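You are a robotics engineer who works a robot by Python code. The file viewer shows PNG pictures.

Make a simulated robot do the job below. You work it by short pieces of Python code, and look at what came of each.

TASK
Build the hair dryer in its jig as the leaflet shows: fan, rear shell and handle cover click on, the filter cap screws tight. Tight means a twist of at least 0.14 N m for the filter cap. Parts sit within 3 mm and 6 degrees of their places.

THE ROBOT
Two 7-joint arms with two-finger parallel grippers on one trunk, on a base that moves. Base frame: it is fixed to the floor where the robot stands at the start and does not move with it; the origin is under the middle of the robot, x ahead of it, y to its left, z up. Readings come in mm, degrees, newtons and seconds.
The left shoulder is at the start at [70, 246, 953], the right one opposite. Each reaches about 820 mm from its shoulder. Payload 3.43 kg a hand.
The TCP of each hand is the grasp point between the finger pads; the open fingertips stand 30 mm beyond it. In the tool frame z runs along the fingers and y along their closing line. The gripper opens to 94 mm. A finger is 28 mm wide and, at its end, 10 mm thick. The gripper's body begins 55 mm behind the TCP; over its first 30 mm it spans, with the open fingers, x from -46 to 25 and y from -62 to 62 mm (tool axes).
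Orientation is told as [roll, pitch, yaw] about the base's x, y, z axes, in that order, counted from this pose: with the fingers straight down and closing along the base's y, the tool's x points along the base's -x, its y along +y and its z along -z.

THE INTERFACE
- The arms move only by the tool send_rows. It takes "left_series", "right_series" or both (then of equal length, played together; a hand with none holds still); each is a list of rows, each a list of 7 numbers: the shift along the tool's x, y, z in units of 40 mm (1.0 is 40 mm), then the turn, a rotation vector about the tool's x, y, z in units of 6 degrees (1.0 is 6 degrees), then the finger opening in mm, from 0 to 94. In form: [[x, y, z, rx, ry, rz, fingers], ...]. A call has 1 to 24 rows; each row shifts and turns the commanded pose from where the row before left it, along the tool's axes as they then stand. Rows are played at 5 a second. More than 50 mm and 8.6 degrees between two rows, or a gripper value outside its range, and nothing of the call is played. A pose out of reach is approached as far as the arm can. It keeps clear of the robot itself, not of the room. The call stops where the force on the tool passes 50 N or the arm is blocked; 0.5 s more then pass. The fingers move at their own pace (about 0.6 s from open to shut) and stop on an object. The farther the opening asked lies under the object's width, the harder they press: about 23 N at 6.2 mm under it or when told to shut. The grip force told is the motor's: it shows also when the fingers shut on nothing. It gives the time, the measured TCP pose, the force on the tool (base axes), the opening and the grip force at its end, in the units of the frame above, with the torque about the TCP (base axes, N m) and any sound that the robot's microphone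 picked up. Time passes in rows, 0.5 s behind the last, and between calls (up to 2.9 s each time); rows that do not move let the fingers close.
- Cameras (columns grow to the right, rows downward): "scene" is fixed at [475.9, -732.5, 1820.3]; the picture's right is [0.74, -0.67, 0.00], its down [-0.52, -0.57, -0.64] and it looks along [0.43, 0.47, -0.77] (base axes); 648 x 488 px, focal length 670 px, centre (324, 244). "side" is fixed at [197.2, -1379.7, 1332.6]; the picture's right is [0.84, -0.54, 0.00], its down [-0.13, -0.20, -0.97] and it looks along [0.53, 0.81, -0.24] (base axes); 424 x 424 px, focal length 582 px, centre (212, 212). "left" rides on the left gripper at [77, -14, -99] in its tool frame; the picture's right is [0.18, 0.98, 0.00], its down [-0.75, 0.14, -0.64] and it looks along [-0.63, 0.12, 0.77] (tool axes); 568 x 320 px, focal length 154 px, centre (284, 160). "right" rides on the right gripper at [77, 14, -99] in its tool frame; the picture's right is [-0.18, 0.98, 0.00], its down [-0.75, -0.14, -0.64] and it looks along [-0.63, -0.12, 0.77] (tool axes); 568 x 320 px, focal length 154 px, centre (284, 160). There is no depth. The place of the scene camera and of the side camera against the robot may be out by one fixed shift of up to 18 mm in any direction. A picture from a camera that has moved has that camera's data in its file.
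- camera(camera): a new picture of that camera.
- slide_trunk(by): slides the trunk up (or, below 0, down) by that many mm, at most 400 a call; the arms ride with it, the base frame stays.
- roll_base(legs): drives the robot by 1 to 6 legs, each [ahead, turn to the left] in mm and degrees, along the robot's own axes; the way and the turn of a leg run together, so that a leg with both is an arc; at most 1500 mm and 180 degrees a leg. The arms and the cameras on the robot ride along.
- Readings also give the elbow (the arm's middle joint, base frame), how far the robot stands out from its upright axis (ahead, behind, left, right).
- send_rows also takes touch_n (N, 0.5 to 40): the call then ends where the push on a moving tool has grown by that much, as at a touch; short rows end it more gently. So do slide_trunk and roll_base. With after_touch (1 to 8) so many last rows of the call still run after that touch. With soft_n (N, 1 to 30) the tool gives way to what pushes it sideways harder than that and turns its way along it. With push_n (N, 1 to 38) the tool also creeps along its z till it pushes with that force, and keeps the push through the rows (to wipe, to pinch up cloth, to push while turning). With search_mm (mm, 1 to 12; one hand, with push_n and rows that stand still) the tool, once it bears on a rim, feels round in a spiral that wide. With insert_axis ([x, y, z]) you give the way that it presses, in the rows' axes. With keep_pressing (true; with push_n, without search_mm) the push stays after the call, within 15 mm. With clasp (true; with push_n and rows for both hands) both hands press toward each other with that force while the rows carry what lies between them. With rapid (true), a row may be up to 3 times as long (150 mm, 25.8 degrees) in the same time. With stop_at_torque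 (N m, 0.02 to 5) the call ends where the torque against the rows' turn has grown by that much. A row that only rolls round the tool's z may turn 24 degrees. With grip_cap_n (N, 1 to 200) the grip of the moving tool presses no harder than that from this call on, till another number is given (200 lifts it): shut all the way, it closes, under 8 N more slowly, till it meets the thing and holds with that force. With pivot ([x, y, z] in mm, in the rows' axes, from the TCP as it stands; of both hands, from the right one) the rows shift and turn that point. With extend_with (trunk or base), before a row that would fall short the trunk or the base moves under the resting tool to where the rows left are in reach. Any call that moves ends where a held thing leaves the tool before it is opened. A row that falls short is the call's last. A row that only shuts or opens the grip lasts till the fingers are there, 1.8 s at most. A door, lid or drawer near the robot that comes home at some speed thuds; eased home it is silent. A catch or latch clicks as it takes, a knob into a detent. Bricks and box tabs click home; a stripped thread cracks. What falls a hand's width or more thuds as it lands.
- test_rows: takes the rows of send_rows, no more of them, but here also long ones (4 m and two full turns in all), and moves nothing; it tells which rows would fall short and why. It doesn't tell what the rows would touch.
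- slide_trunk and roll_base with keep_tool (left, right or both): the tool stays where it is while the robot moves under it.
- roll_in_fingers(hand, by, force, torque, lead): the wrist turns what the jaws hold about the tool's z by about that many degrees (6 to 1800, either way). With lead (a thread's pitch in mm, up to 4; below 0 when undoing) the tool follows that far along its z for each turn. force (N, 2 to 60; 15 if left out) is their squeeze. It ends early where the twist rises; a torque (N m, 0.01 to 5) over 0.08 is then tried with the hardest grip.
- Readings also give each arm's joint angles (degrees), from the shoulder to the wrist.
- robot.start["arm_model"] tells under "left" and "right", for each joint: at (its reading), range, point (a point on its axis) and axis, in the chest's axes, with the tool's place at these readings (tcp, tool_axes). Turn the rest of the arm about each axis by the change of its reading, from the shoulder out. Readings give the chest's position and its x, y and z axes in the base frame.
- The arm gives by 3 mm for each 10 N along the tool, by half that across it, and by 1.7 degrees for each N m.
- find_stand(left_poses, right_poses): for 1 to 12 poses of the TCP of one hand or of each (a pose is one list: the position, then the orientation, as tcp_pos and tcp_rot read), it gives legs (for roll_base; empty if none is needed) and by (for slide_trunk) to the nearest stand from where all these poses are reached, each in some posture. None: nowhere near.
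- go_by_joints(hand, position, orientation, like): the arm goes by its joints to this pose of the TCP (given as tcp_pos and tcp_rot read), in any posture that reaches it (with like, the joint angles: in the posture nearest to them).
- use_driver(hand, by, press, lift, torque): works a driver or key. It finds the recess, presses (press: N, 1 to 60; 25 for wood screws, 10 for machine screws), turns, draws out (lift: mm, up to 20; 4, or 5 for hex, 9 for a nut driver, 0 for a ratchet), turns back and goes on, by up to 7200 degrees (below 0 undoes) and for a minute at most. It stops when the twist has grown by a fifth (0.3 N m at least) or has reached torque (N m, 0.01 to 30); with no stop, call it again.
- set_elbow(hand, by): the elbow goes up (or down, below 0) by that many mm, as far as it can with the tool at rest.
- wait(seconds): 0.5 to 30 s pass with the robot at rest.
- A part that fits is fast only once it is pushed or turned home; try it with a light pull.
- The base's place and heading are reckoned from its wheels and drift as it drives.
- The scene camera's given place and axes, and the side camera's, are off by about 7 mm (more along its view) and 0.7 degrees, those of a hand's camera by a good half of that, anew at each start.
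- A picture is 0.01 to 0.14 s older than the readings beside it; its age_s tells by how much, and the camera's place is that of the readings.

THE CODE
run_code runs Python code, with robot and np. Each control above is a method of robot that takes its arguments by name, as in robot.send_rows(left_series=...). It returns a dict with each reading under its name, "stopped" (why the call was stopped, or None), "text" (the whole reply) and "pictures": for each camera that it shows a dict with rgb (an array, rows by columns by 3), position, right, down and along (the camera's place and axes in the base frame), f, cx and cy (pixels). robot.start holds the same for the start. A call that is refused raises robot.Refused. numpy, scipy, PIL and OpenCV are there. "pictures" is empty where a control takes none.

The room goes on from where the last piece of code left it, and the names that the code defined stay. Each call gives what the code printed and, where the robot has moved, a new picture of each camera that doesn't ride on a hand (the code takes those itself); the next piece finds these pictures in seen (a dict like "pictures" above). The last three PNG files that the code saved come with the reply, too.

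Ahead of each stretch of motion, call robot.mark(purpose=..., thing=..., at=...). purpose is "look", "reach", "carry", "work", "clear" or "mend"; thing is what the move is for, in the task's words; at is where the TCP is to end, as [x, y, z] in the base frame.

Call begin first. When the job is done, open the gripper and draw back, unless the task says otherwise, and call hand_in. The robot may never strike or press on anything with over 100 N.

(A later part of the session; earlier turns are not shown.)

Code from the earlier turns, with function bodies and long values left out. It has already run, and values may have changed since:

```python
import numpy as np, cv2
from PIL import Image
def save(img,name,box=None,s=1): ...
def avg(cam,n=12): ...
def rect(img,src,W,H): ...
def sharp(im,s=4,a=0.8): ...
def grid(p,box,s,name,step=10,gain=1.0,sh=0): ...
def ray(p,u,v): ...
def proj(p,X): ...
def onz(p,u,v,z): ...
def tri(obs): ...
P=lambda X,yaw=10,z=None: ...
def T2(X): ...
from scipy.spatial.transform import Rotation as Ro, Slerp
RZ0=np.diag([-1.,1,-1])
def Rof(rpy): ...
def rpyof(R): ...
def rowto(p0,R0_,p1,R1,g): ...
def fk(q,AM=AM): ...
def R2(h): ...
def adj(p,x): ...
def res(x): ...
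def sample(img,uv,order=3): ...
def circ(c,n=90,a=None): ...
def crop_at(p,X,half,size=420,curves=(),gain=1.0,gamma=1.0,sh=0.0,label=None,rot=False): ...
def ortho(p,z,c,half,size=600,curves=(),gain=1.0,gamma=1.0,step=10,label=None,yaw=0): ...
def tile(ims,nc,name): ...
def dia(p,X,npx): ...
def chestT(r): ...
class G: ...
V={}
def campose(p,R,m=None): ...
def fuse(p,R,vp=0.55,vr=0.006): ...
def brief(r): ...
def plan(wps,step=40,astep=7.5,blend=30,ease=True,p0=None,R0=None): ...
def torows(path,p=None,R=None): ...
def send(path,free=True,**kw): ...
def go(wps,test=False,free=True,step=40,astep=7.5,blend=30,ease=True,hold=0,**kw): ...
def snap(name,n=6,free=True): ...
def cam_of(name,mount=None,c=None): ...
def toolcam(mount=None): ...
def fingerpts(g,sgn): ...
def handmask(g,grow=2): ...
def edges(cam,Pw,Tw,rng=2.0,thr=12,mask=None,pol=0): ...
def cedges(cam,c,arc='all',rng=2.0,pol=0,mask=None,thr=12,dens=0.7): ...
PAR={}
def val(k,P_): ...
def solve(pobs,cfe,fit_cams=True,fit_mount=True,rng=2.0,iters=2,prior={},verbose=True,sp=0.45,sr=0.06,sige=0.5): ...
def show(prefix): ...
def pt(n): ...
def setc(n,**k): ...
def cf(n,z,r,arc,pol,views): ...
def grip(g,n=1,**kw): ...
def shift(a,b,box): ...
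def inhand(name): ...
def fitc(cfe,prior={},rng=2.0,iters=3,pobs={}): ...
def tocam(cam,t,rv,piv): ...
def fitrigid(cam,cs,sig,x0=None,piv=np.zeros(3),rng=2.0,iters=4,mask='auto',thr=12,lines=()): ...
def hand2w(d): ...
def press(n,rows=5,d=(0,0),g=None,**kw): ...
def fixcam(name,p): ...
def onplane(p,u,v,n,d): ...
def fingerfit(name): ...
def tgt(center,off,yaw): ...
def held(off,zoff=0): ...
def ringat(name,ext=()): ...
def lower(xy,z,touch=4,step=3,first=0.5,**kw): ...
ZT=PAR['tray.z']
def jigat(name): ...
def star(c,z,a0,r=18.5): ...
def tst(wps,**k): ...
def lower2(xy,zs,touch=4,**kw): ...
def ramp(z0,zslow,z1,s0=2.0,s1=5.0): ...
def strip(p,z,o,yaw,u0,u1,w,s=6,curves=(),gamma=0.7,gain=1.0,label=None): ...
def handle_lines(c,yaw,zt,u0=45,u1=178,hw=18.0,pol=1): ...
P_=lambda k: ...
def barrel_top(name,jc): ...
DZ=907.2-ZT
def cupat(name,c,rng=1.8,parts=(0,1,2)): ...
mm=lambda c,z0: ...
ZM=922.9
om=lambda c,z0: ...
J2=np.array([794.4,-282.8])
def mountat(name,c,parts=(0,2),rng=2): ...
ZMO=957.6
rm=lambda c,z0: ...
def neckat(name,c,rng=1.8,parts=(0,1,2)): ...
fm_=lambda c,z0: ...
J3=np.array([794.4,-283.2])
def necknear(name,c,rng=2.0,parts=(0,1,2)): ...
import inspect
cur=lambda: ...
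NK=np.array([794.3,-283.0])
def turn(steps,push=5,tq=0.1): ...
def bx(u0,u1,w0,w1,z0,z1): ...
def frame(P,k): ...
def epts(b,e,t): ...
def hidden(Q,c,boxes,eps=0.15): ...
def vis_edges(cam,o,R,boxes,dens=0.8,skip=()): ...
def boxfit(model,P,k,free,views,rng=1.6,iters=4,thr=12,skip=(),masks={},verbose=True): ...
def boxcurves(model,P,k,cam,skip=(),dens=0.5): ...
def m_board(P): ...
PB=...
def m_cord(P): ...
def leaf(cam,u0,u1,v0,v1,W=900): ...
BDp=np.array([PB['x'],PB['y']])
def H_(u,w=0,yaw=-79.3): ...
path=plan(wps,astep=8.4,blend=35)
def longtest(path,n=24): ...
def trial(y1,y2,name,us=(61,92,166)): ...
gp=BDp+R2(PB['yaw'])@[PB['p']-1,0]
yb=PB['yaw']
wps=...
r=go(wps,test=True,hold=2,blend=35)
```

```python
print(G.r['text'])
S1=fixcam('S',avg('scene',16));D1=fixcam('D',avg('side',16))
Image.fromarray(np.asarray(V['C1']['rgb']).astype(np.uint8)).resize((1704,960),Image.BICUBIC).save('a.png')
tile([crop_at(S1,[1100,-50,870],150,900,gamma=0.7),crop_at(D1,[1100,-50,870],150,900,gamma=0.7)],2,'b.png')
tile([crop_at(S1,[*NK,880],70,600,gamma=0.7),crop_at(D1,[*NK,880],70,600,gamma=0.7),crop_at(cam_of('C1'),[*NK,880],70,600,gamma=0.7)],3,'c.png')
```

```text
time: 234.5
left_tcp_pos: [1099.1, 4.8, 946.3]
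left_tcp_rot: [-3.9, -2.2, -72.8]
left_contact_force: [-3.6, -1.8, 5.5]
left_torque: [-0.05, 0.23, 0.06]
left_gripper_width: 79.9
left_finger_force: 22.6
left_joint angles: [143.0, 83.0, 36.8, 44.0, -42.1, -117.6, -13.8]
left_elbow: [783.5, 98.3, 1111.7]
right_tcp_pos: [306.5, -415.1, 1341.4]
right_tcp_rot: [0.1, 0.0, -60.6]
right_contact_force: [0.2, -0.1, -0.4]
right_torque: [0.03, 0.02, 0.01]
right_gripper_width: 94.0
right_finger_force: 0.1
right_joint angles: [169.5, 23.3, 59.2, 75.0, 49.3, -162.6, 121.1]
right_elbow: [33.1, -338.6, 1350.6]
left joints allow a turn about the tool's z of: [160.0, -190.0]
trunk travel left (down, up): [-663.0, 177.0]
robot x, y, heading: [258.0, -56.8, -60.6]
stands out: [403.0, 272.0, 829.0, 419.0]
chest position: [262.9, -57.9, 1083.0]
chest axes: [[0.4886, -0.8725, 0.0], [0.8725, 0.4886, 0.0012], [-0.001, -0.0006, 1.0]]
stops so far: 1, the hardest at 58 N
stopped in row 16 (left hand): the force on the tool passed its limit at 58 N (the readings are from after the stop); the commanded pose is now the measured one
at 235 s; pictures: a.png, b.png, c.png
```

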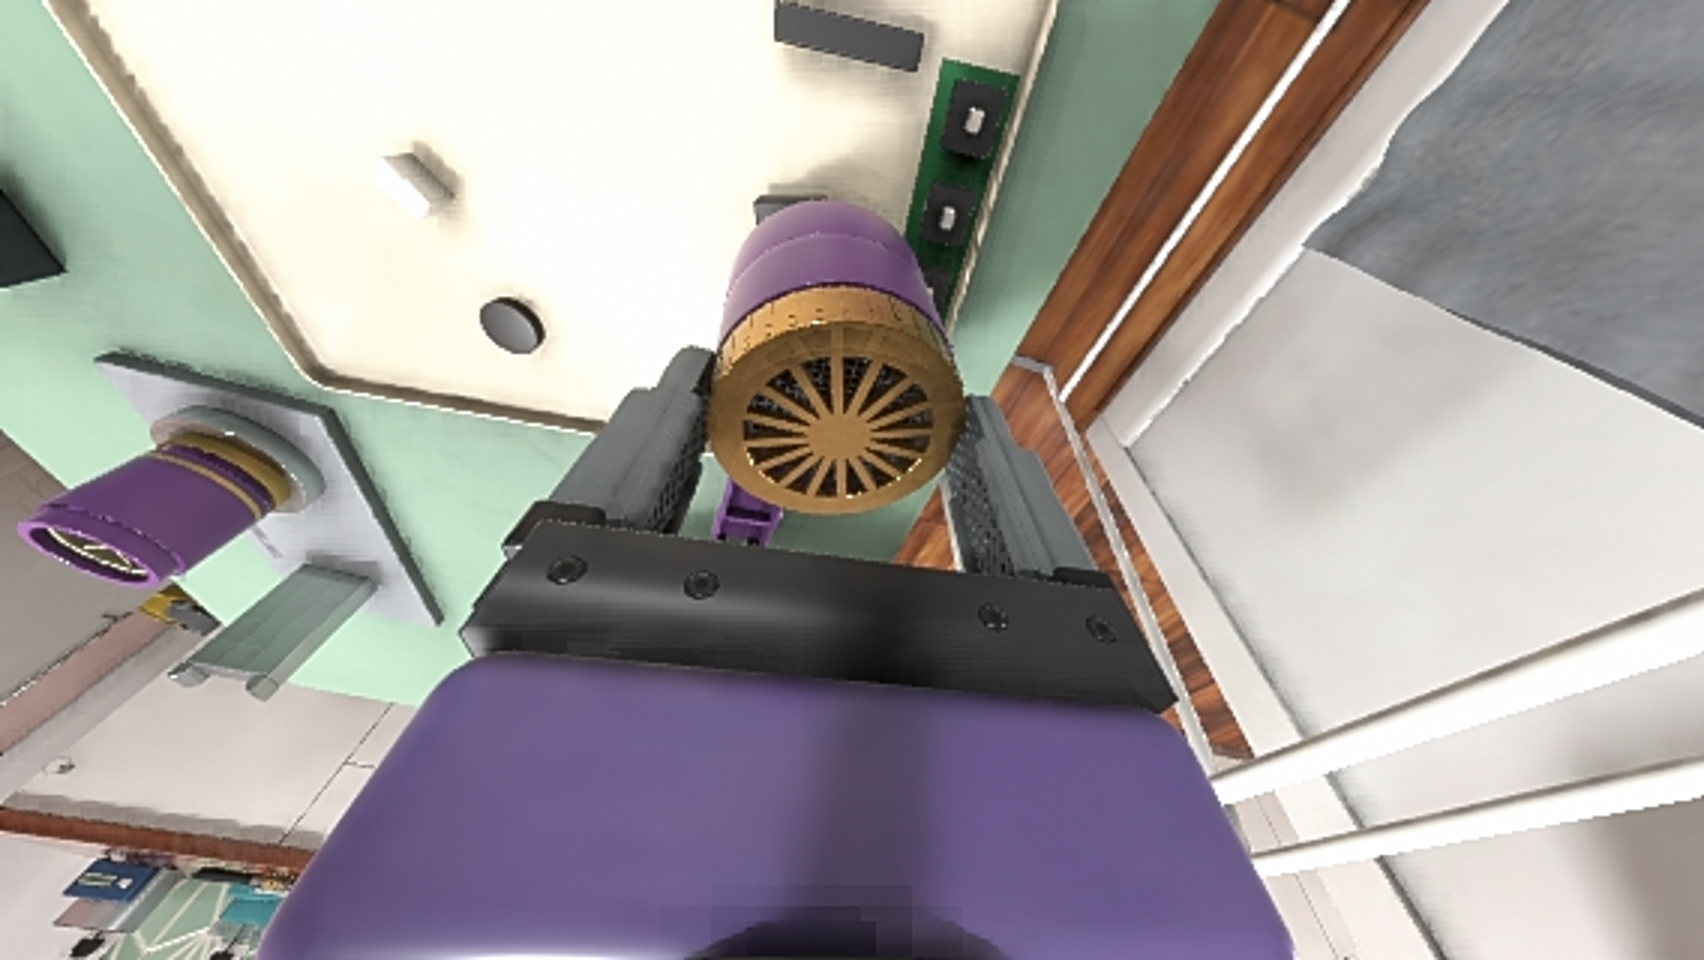

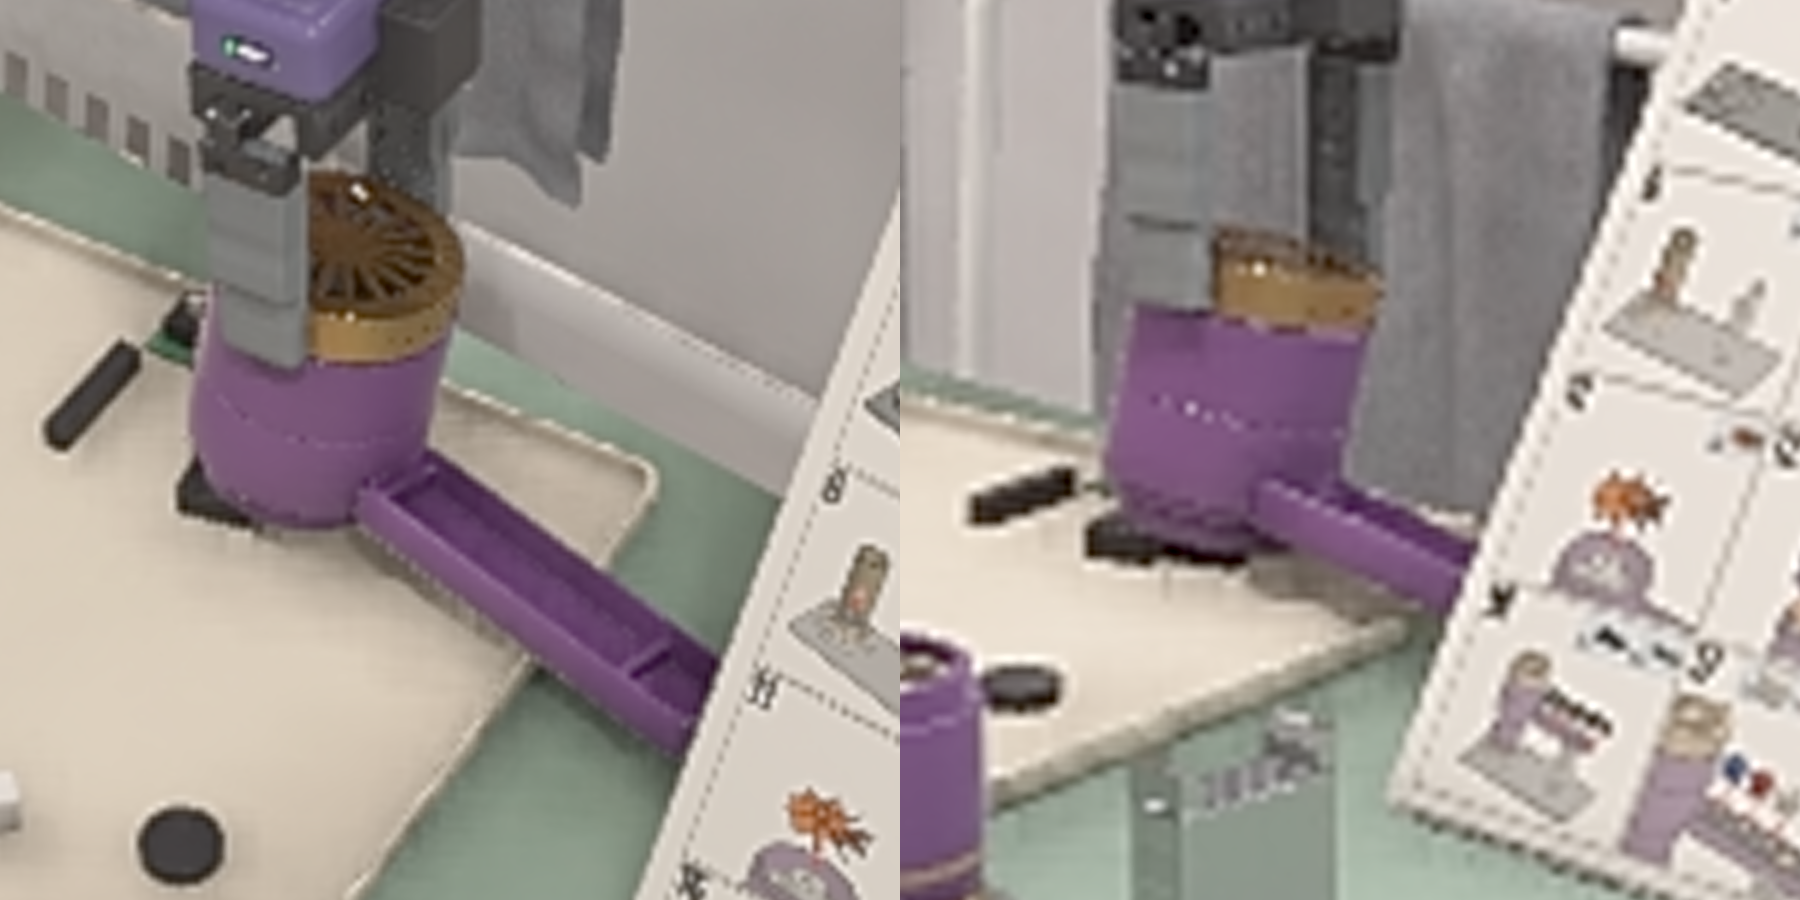

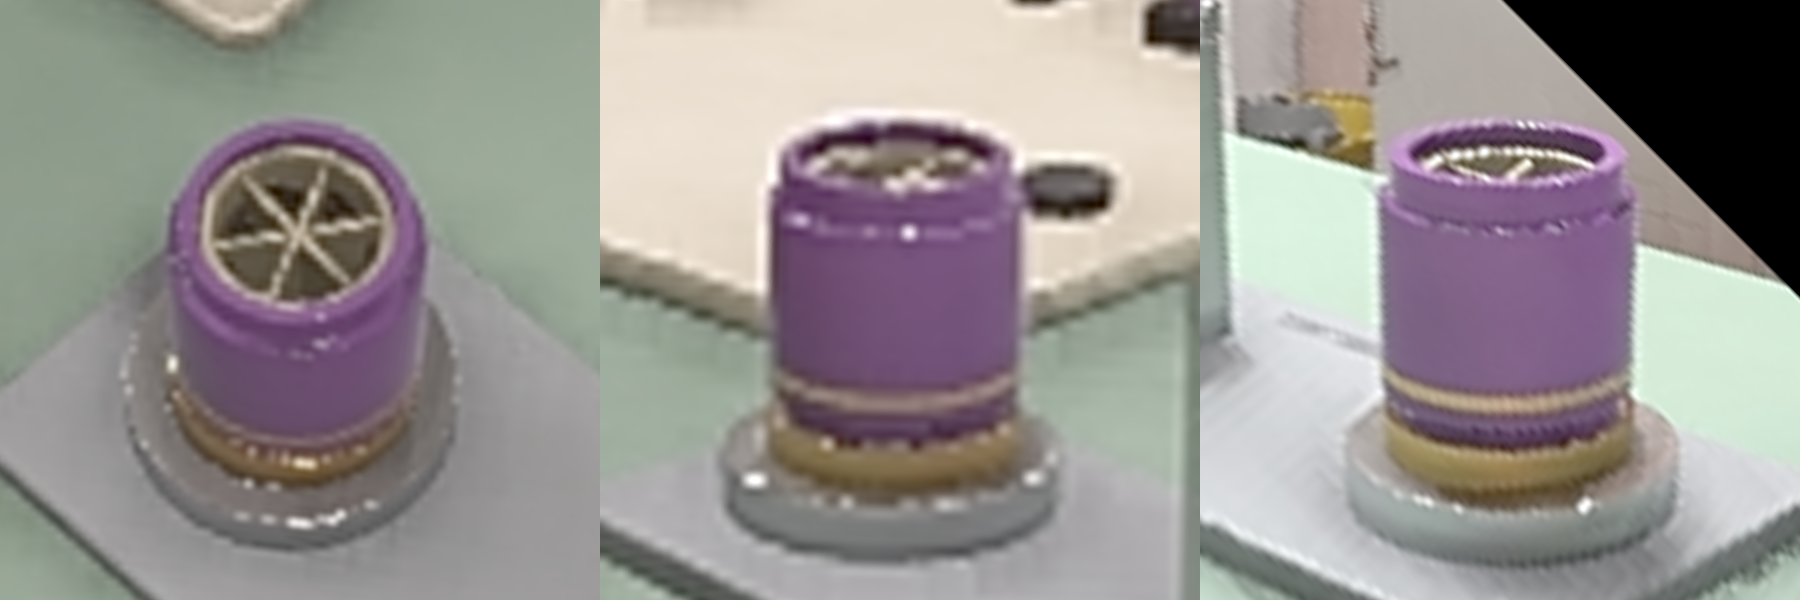

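```python
print({k:round(float(v),2) for k,v in PAR.items()})
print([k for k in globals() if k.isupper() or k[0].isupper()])
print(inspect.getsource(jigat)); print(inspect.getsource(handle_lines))
ims=[crop_at(cam_of(n),[*NK,870],70,450,gamma=0.7,label=n) for n in ['l3','l4','m1','m2','n1','C1']]+[crop_at(S1,[*NK,870],70,450,gamma=0.7),crop_at(D1,[*NK,870],70,450,gamma=0.7)]
tile(ims,4,'a.png')
```

```text
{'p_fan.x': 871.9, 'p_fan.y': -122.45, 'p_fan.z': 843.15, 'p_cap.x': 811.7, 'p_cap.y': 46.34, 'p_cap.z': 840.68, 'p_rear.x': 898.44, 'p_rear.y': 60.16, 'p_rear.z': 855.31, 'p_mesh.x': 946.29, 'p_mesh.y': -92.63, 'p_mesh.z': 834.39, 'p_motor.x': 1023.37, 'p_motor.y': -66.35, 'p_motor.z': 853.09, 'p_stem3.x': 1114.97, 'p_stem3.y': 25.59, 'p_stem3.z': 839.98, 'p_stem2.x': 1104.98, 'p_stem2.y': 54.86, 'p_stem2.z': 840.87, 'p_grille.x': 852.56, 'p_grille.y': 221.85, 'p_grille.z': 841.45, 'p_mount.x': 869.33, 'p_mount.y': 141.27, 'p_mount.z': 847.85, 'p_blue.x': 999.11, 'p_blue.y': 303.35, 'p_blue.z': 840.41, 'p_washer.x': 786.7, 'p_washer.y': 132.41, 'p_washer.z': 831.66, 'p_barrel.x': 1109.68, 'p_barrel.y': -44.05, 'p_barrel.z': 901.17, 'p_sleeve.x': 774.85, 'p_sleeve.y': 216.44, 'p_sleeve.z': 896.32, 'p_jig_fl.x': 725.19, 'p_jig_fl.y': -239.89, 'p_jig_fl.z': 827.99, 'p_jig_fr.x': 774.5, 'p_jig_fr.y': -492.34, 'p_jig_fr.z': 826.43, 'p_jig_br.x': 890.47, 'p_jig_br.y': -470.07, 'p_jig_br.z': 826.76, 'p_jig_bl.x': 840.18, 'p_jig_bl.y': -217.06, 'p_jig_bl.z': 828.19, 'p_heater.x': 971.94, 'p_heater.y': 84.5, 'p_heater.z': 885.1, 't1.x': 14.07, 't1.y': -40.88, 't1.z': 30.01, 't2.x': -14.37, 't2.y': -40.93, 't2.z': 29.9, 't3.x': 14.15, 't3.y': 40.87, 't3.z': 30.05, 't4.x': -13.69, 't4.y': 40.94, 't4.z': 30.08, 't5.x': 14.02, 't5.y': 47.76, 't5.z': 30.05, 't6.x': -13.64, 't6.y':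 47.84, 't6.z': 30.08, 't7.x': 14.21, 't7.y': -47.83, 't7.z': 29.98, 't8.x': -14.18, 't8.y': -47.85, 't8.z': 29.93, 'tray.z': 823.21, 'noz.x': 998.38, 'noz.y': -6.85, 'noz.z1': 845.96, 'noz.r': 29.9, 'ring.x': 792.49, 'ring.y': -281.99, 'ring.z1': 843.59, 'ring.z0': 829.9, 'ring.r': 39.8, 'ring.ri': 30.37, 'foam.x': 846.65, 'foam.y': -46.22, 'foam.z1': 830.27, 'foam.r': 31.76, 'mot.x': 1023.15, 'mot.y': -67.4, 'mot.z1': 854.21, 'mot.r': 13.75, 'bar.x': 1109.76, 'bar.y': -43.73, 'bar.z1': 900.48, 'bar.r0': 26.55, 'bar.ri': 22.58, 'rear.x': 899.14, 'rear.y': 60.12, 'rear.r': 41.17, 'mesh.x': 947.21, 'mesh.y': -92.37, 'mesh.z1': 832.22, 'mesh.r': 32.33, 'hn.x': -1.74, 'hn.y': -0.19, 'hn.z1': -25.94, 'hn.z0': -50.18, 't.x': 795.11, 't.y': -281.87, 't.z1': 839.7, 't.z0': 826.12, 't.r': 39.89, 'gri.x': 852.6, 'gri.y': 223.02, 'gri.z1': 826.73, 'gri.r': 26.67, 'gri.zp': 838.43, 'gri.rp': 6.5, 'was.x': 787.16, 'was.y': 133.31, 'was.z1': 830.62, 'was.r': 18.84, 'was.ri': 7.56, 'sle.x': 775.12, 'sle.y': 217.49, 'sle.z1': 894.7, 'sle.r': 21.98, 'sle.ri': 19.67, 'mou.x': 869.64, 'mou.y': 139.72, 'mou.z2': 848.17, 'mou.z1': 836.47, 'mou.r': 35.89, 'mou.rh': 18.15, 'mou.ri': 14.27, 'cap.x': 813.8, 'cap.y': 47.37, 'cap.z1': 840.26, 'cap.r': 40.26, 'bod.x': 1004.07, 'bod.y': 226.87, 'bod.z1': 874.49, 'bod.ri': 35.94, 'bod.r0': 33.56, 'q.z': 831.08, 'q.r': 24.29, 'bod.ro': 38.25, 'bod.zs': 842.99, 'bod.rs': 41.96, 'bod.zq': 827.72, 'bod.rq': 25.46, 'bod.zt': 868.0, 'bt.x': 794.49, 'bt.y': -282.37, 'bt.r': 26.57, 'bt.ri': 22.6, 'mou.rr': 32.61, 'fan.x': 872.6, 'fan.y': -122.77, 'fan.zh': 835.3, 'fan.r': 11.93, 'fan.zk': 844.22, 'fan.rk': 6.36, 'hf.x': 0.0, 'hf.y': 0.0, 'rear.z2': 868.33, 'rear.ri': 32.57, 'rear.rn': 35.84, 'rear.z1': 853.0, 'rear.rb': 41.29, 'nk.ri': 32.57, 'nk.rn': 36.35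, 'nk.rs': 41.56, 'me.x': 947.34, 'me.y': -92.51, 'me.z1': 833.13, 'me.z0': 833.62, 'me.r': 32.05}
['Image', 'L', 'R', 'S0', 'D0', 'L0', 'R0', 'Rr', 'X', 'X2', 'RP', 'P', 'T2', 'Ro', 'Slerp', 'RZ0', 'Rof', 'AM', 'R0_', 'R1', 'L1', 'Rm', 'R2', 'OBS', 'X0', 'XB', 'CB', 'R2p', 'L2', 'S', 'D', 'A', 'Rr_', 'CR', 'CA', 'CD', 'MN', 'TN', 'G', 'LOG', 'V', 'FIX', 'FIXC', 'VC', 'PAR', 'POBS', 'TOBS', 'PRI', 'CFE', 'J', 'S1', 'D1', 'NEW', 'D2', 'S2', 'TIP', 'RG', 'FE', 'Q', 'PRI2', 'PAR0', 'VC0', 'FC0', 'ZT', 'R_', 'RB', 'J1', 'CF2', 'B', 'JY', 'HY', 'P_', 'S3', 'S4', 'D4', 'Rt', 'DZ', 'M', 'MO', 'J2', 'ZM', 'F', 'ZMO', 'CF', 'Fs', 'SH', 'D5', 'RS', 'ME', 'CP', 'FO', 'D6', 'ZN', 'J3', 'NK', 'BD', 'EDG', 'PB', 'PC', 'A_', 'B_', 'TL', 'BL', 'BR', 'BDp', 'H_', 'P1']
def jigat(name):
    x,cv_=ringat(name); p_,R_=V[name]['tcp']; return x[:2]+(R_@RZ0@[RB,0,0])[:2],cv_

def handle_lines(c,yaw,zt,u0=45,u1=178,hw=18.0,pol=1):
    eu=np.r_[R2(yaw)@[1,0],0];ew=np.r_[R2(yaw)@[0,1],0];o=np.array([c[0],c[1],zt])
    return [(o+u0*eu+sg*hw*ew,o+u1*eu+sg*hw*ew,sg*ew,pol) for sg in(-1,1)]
at 235 s; pictures: a.png
```

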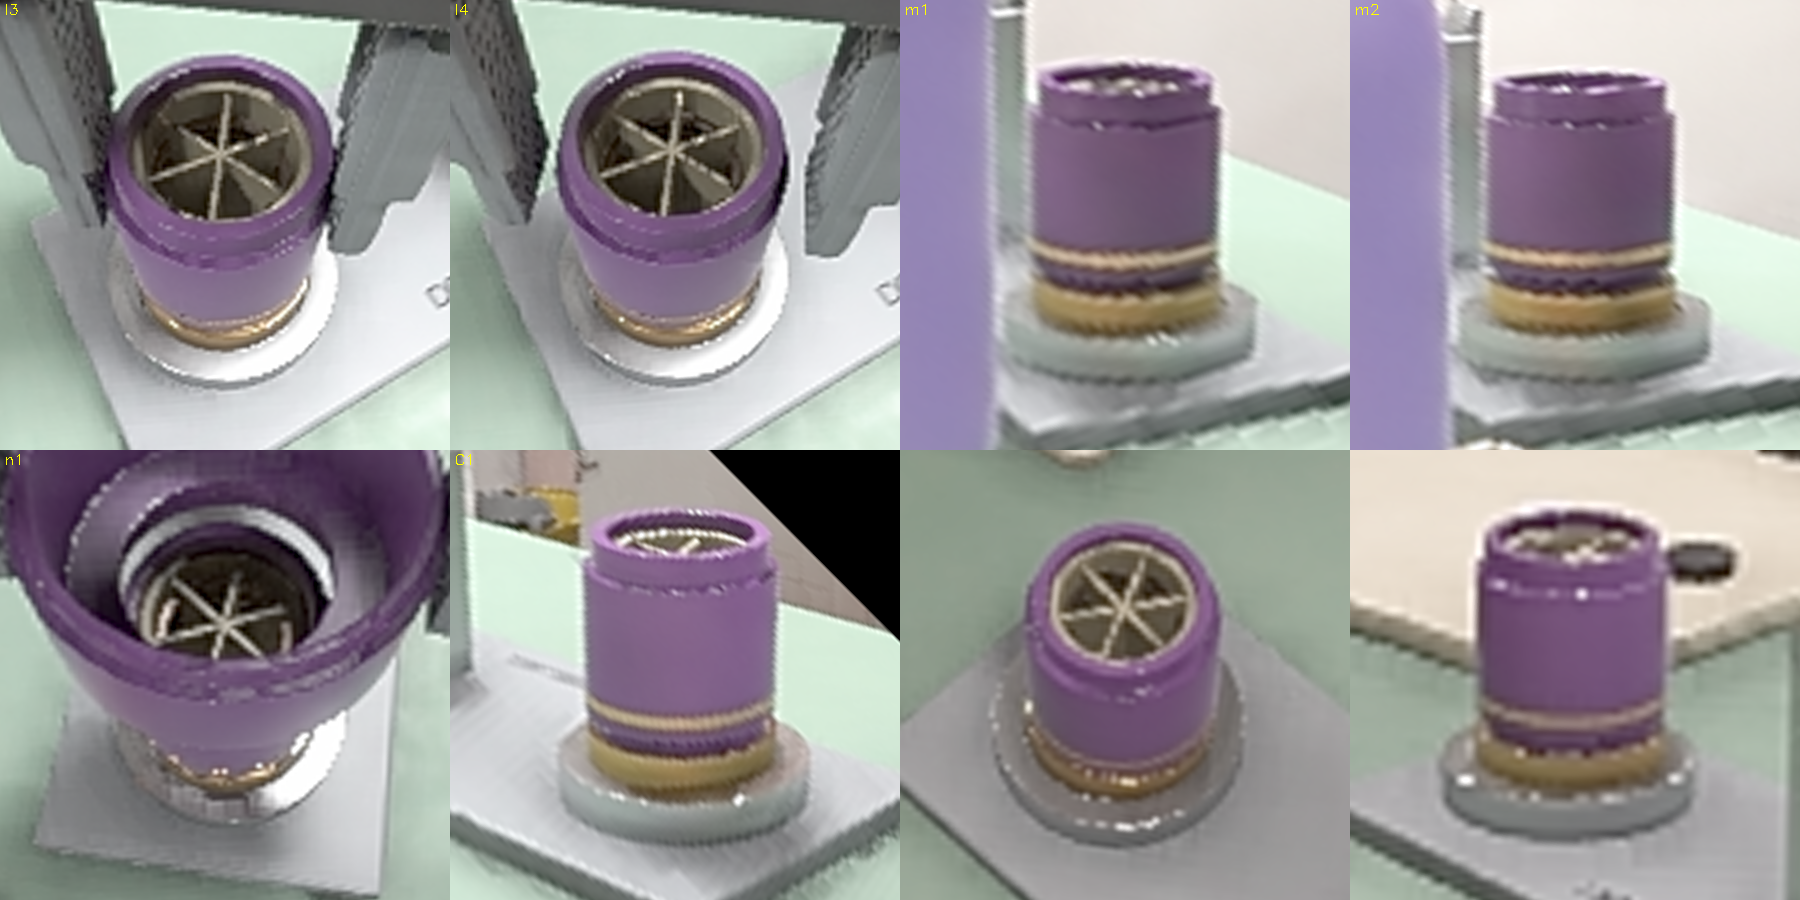

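```python
print(ZM,ZMO,J2,J3,DZ)
for n in('m2','n1','n2','n3','l4'): print(n,V[n]['tcp'][0].round(1),rpyof(V[n]['tcp'][1]).round(1))
def m_handle(P):
    hw,iw,zt,zb,zf=P['hw'],P['iw'],P['zt'],P['zb'],P['zf']
    return [bx(42,P['ue'],-iw,iw,zb,zf),bx(40,P['ue'],iw,hw,zb,zt),bx(40,P['ue'],-hw,-iw,zb,zt),
            bx(P['a0'],P['a1'],-iw,iw,zf,P['zr']),bx(P['b0'],P['b1'],-iw,iw,zf,P['zr']),
            bx(P['ui'],P['ue'],P['nw'],iw,zf,zt),bx(P['ui'],P['ue'],-iw,-P['nw'],zf,zt),bx(-29,29,-29,29,0,51)]
PH=dict(x=1004.07,y=226.87,z=ZT,yaw=-71.3,hw=18,iw=15.3,zt=30,zb=14,zf=16.5,ue=183,ui=180,a0=45,a1=48,b0=148,b1=151,zr=27,nw=8)
vs=['k1','k2','a3','g1']
tile([crop_at(cam_of(n),[1040,115,845],85,800,gamma=0.7,label=n,curves=boxcurves(m_handle,PH,'',cam_of(n),skip=(7,))) for n in vs],2,'a.png')
```

```text
922.9 957.6 [ 794.4 -282.8] [ 794.4 -283.2] 83.90767415980156
m2 [1003.1  226.8  880.4] [ -0.    0.1 -70.9]
n1 [ 793.3 -280.5  981.6] [  0.    0.1 -78.4]
n2 [ 794.6 -282.   964.6] [ -0.1  -0.4 -78.8]
n3 [ 794.4 -281.8  964.6] [ -0.1  -0.4 -78.8]
l4 [ 793.  -281.1  921.1] [ -0.1  -0.2 -24.9]
at 235 s; pictures: a.png
```

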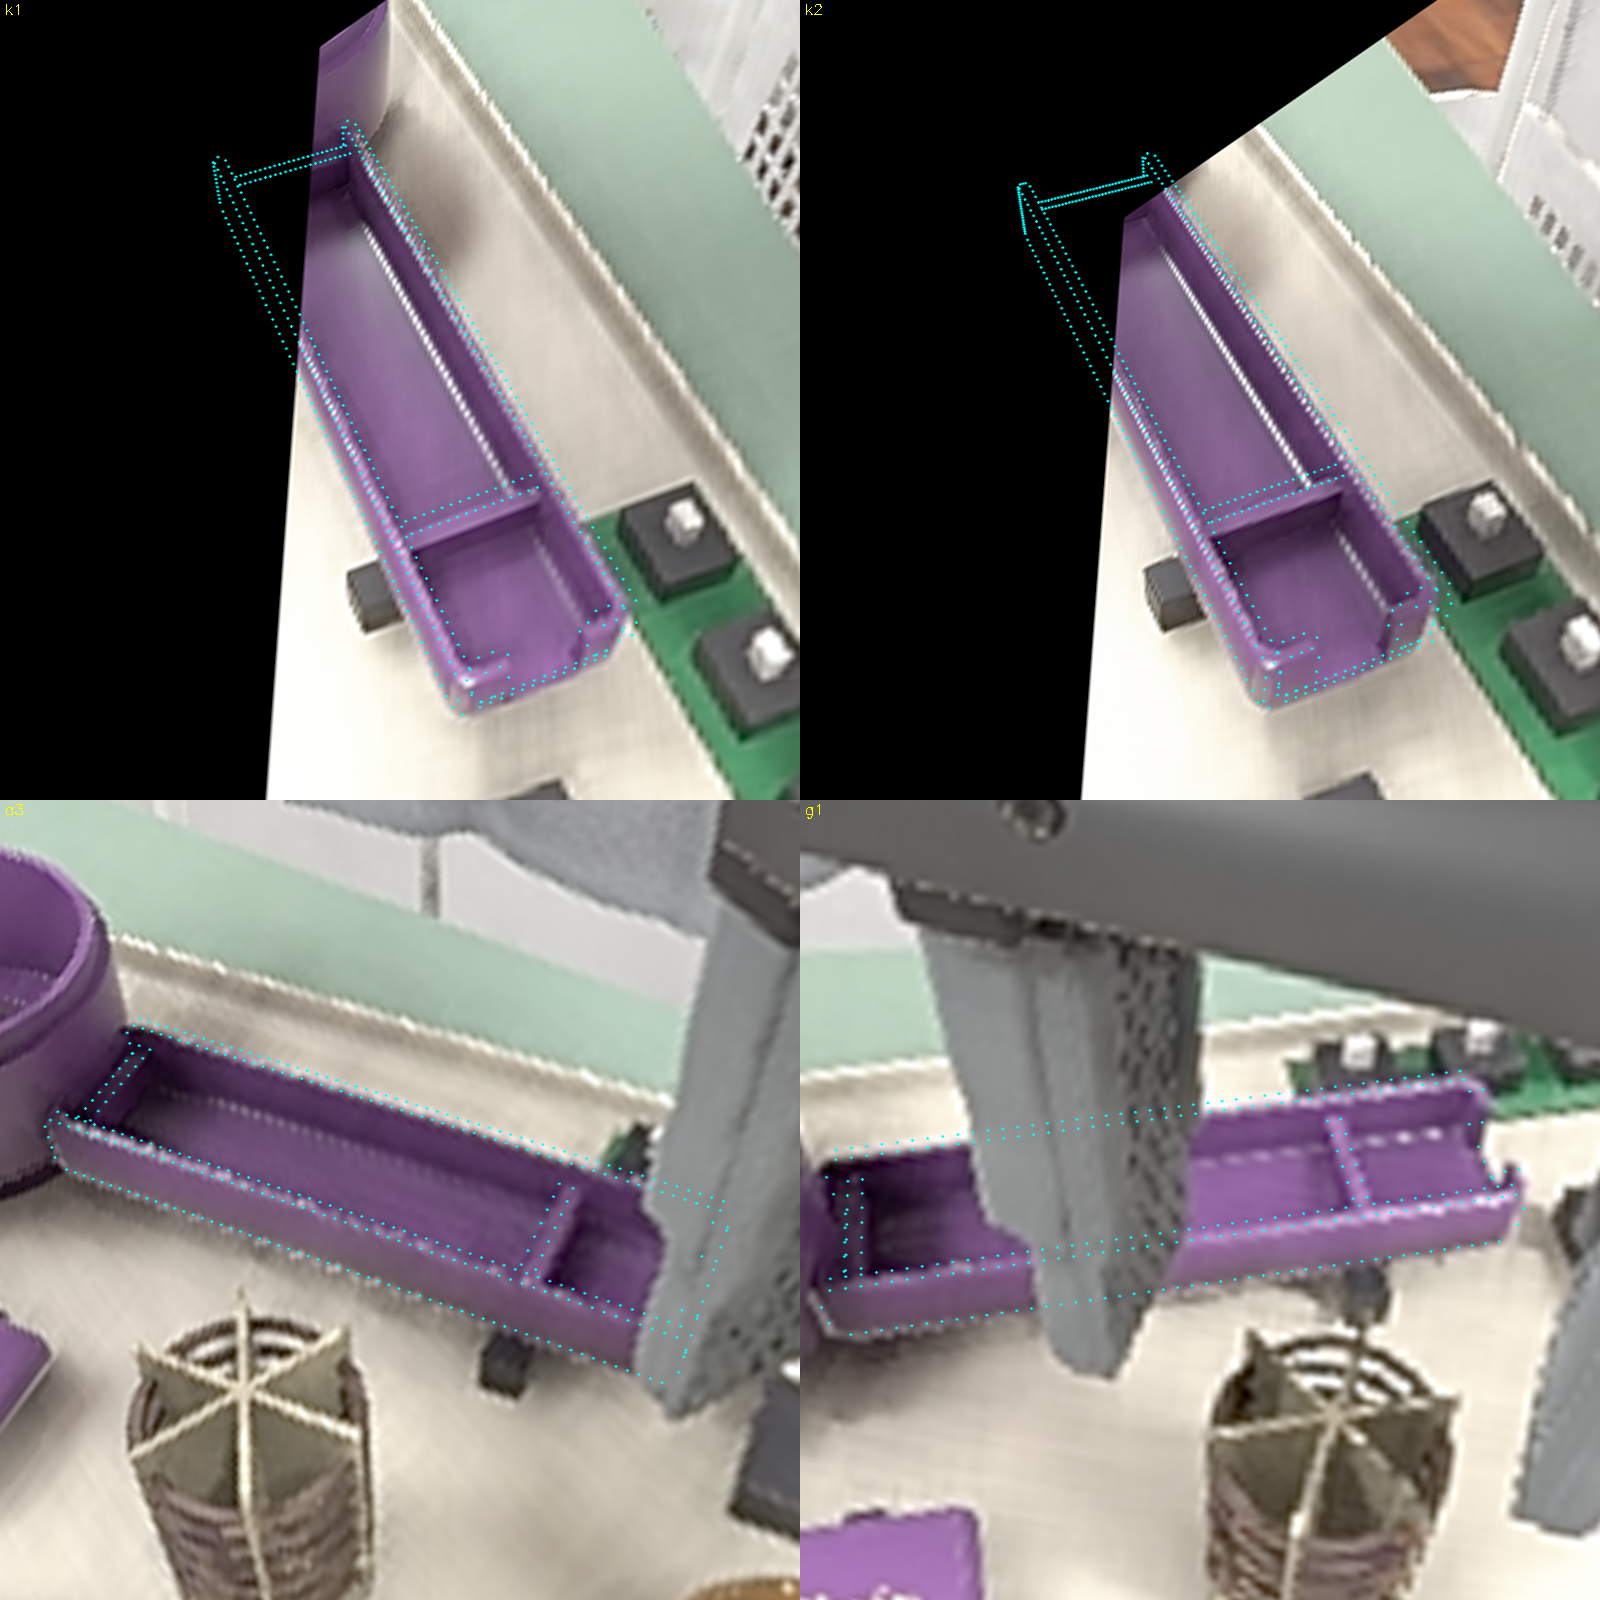

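```python
PH=dict(x=1004.07,y=226.87,z=ZT,yaw=-71.6,hw=18,iw=15.3,zt=28,zb=12,zf=14.5,ue=184,ui=181,a0=45,a1=48,b0=149.5,b1=152.5,zr=25,nw=8)
vs=['k1','k2','a3','g1','g2']
def polymask(cam,pts,base=None):
    m=handmask(cam['g'],1) if base is None else base
    cv2.fillConvexPoly(m,cv2.convexHull(np.round(proj(cam,pts)).astype(np.int32)),1);return m
PH=boxfit(m_handle,PH,'',dict(x=0.4,y=0.4,yaw=1,hw=1,iw=1,zt=2,zb=2,zf=2,ue=2,ui=2,a0=1,a1=1.5,b0=2,b1=2,zr=2,nw=1),vs,rng=1.6,iters=5,skip=(7,))
tile([crop_at(cam_of(n),[1040,115,845],85,800,gamma=0.7,label=n,curves=boxcurves(m_handle,PH,'',cam_of(n),skip=(7,))) for n in vs[:4]],2,'a.png')
```

```text
{'x': (1002.26, 0.11), 'y': (226.78, 0.15), 'yaw': (-71.38, 0.04), 'hw': (16.05, 0.04), 'iw': (15.49, 0.04), 'zt': (31.46, 0.11), 'zb': (12.82, 0.16), 'zf': (13.94, 0.26), 'ue': (184.33, 0.16), 'ui': (182.52, 0.18), 'a0': (46.03, 0.35), 'a1': (47.81, 0.26), 'b0': (149.42, 0.19), 'b1': (153.12, 0.18), 'zr': (24.41, 0.19), 'nw': (7.55, 0.18)} n 1254 mad 0.29
at 235 s; pictures: a.png
```

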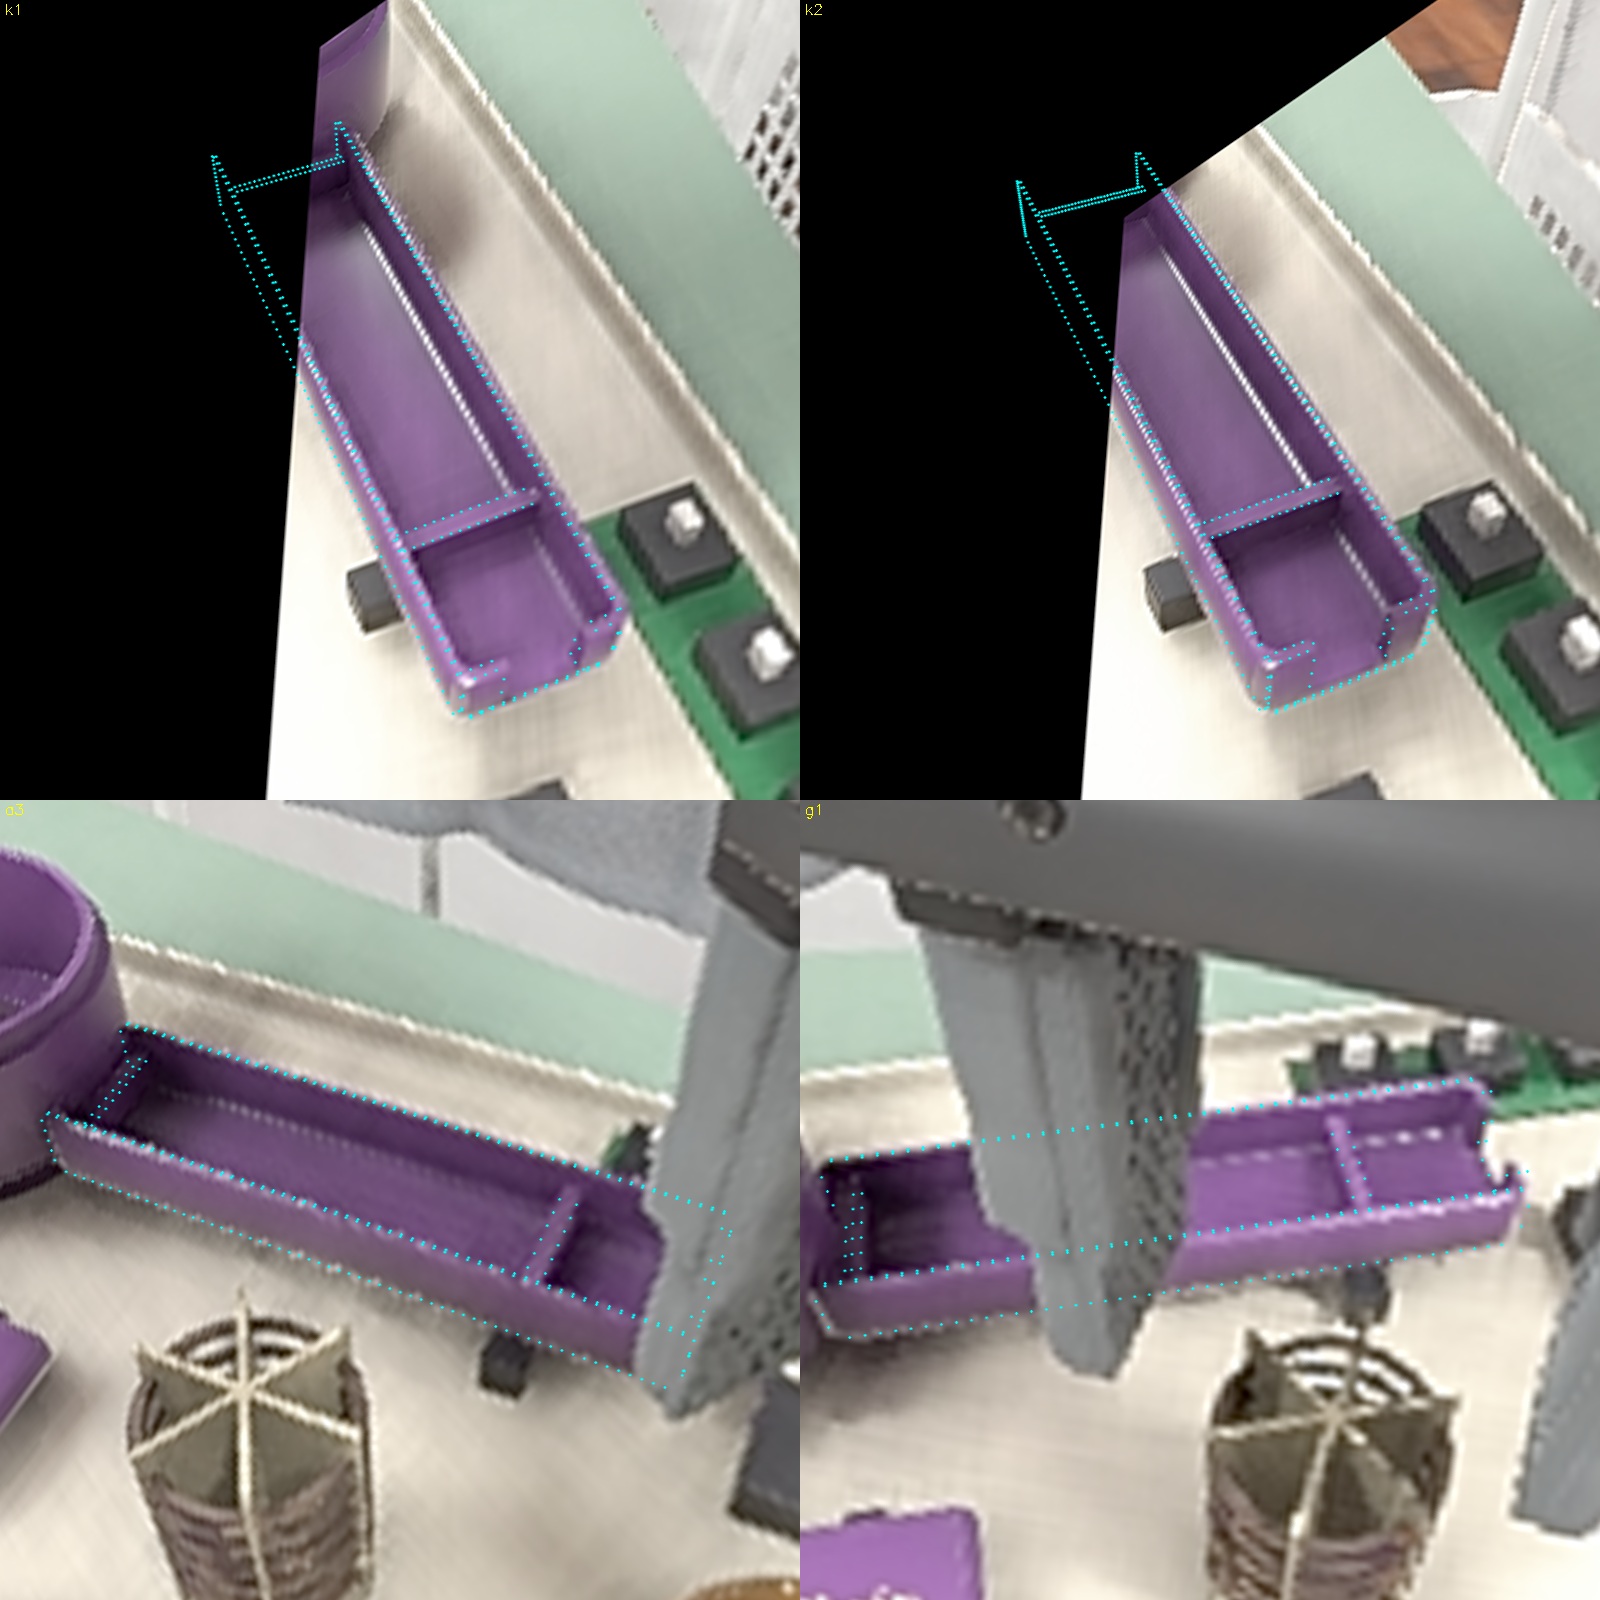

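```python
PH.update(hw=17.6,iw=15,zt=28,zb=12,zf=14.5,ue=184,ui=181.5,a0=45,a1=48,b0=149.5,b1=152.5,zr=24.5,nw=7.7)
def bodycam(cam,o,R):
    q=dict(cam);q['position']=R.T@(cam['position']-o)
    for k in('right','down','along'): q[k]=R.T@cam[k]
    return q
def asmfeat(c,zc=96.6):
    """features (points, outward, tangent) in the body frame for camera c (body frame)"""
    F_=[];p=c['position']
    def arc(z,r,kind):
        rpx=r*c['f']/max(30,abs((np.array([0,0,z])-p)@c['along']));a=np.linspace(0,2*np.pi,int(np.clip(4.4*rpx,16,140)),endpoint=False)
        n=np.stack([np.cos(a),np.sin(a),0*a],1);Q=n*r+[0,0,z];v=p-Q;f=(n*v).sum(1)/np.linalg.norm(v,axis=1);k={'near':f>0.04,'far':f<-0.04}[kind]
        if k.any(): F_.append((Q[k],n[k],np.cross([0,0,1],n[k])))
    arc(zc,40.3,'far');arc(zc-17,40.3,'near')
    d=np.hypot(*p[:2]);a0=np.arctan2(p[1],p[0])
    for z0,z1,r in((22,77,41.7),):
        for sg in(-1,1):
            a=a0+sg*np.arccos(min(1,r/d));n=np.array([np.cos(a),np.sin(a),0]);zz=np.linspace(z0,z1,18)
            F_.append((n*r+zz[:,None]*[0,0,1],np.tile(n,(18,1)),np.tile([0,0,1.],(18,1))))
    uu=np.linspace(52,176,40)
    for sg in(-1,1):
        z=PH['zt']-0.4 if (p[1]*sg<PH['hw']) else PH['zb']+0.6
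        F_.append((np.stack([uu,0*uu+sg*(PH['hw']-0.2),0*uu+z],1),np.tile([0,sg,0.],(40,1)),np.tile([1.,0,0],(40,1))))
    out=[]
    for Q,n,t in F_:
        # hide points behind the head
        dv=p-Q;A=(dv[:,:2]**2).sum(1);Bq=(Q[:,:2]*dv[:,:2]).sum(1);C=(Q[:,:2]**2).sum(1)-39.5**2;disc=Bq**2-A*C;h=np.zeros(len(Q),bool);k=disc>0
        t0=(-Bq-np.sqrt(np.maximum(disc,0)))/A;t1=(-Bq+np.sqrt(np.maximum(disc,0)))/A;za=Q[:,2]+dv[:,2]*np.maximum(t0,0);zb=Q[:,2]+dv[:,2]*t1
        h=k&(t1>0)&(np.minimum(za,zb)<zc-1)&(np.maximum(za,zb)>5)
        if (~h).any(): out.append((Q[~h],n[~h],t[~h]))
    return out
def fingmask(cam,grow=1,p=None,R=None,g=None):
    p=G.p if p is None else p;R=G.R if R is None else R;g=G.r['left_gripper_width'] if g is None else g
    m=np.zeros(cam['rgb'].shape[:2],np.uint8)
    for Q in [fingerpts(g,-1),fingerpts(g,1),np.array([[x,y,z] for x in(-46,25) for y in(-62,62) for z in(-55,-200)])]:
        cv2.fillConvexPoly(m,cv2.convexHull(np.round(proj(cam,Q@R.T+p)).astype(np.int32)),1)
    return m
def asmfit(cams,o,R,rng=2.5,iters=5,sig=(5,5,5,5,5,8),masks=None,thr=10,wts=None):
    o=np.array(o,float);piv=np.array([0,0,70.]);x=np.zeros(6);sig=np.array(sig,float);pw=o+R@piv
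    def pose(x): Rn=Ro.from_rotvec(np.radians(x[3:])).as_matrix()@R;return pw+x[:3]-Rn@piv,Rn
    for it in range(iters):
        on,Rn=pose(x);E=[]
        for ic,cam in enumerate(cams):
            c=bodycam(cam,on,Rn);mk=masks[ic] if masks else (handmask(cam['g'],1) if 'g' in cam else None)
            for Q,n,t in asmfeat(c):
                i,e,nn=edges(c,Q,(n,t),rng if it<iters-2 else min(rng,1.1),thr,mk,0)
                if len(i): E.append((cam,Q[i],e,nn,1 if wts is None else wts[ic]))
        def f(x):
            on,Rn=pose(x);return np.r_[np.concatenate([((proj(cam,Q@Rn.T+on)-e)*nn).sum(1)*w for cam,Q,e,nn,w in E])/0.5,x/sig]
        for k in range(4):
            r_=f(x);J=np.stack([(f(x+1e-4*np.eye(6)[i])-r_)/1e-4 for i in range(6)],1);w=np.ones(len(r_));w[:-6]=1/(1+(r_[:-6]/(3 if it==0 else 1))**2)
            H=J.T@(J*w[:,None]);x=x-np.linalg.solve(H,J.T@(w*r_))
    on,Rn=pose(x);print('o',on.round(2),'ypr',Ro.from_matrix(Rn).as_euler('ZYX',degrees=True).round(2),'sd',np.sqrt(np.diag(np.linalg.inv(H))).round(2),'n',len(r_)-6,'mad',round(float(np.median(abs(r_[:-6])))*0.5,2));return on,Rn
def asmcurves(cam,o,R): return [np.vstack([Q for Q,_,_ in asmfeat(bodycam(cam,o,R))])@R.T+o]
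Ra=Ro.from_euler('ZYX',[-87,10,-3],degrees=True).as_matrix()
capc=G.p+G.R@RZ0@np.array([2,0,-17]);oa=capc-Ra@[0,0,96.6];print(oa)
cams=[cam_of('C1'),S1,D1]
tile([crop_at(c,[1095,-40,870],130,600,gamma=0.7,curves=asmcurves(c,oa,Ra)) for c in cams],3,'a.png')
```

```text
[1092.85   18.    833.71]
at 235 s; pictures: a.png
```

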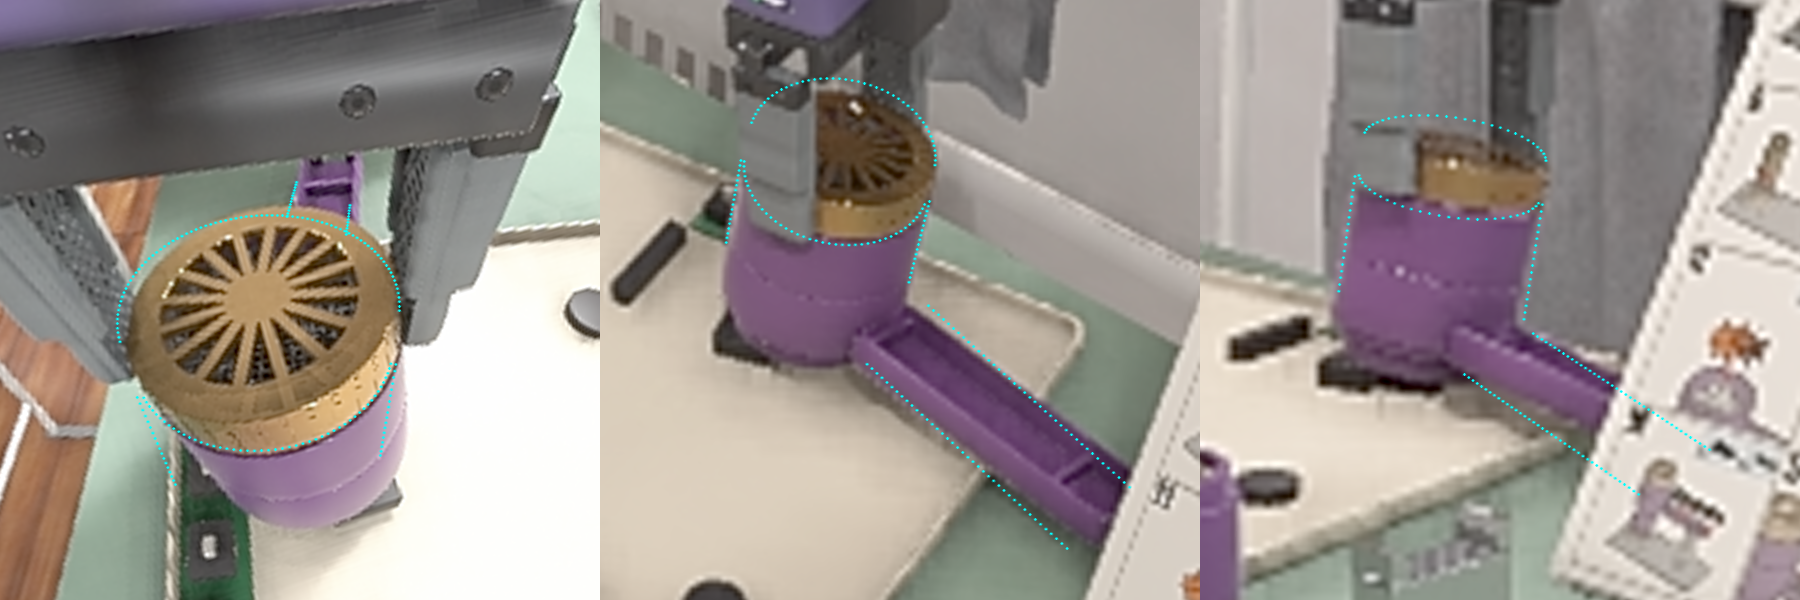

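```python
Ra=Ro.from_euler('ZYX',[-87,6.5,-6],degrees=True).as_matrix()
capc=G.p+G.R@RZ0@np.array([5,0,-17]);oa=capc-Ra@[0,0,96.6]
mS=fingmask(S1);cv2.fillConvexPoly(mS,np.array([[408,125],[350,286],[571,413],[648,230]],np.int32),1)
mD=fingmask(D1);cv2.fillConvexPoly(mD,np.array([[266,163],[226,272],[375,325],[420,188]],np.int32),1)
masks=[handmask(79.9,1),mS,mD]
oa,Ra=asmfit(cams,oa,Ra,rng=4,iters=5,masks=masks)
oa,Ra=asmfit(cams,oa,Ra,rng=2,iters=4,masks=masks)
tile([crop_at(c,[1095,-40,870],130,600,gamma=0.7,curves=asmcurves(c,oa,Ra)) for c in cams],3,'a.png')
print('tip',oa+Ra@[184,0,12],'cap top in hand frame',(G.R@RZ0).T@(oa+Ra@[0,0,96.6]-G.p),Ro.from_matrix((G.R@RZ0).T@Ra).as_euler('ZYX',degrees=True))
tile([crop_at(c,[1060,-230,930],190,900,gamma=0.8) for c in (S1,D1)],2,'b.png')
```

```text
o [1080.73    6.55  833.22] ypr [-85.03   3.82 -10.75] sd [0.07 0.09 0.13 0.13 0.16 0.12] n 359 mad 0.19
o [1080.72    6.54  833.21] ypr [-85.03   3.82 -10.75] sd [0.08 0.09 0.13 0.13 0.16 0.12] n 358 mad 0.19
tip [1098.93 -176.95  832.72] cap top in hand frame [  1.85   0.55 -17.76] [-11.98   6.77  -7.36]
at 235 s; pictures: a.png, b.png
```

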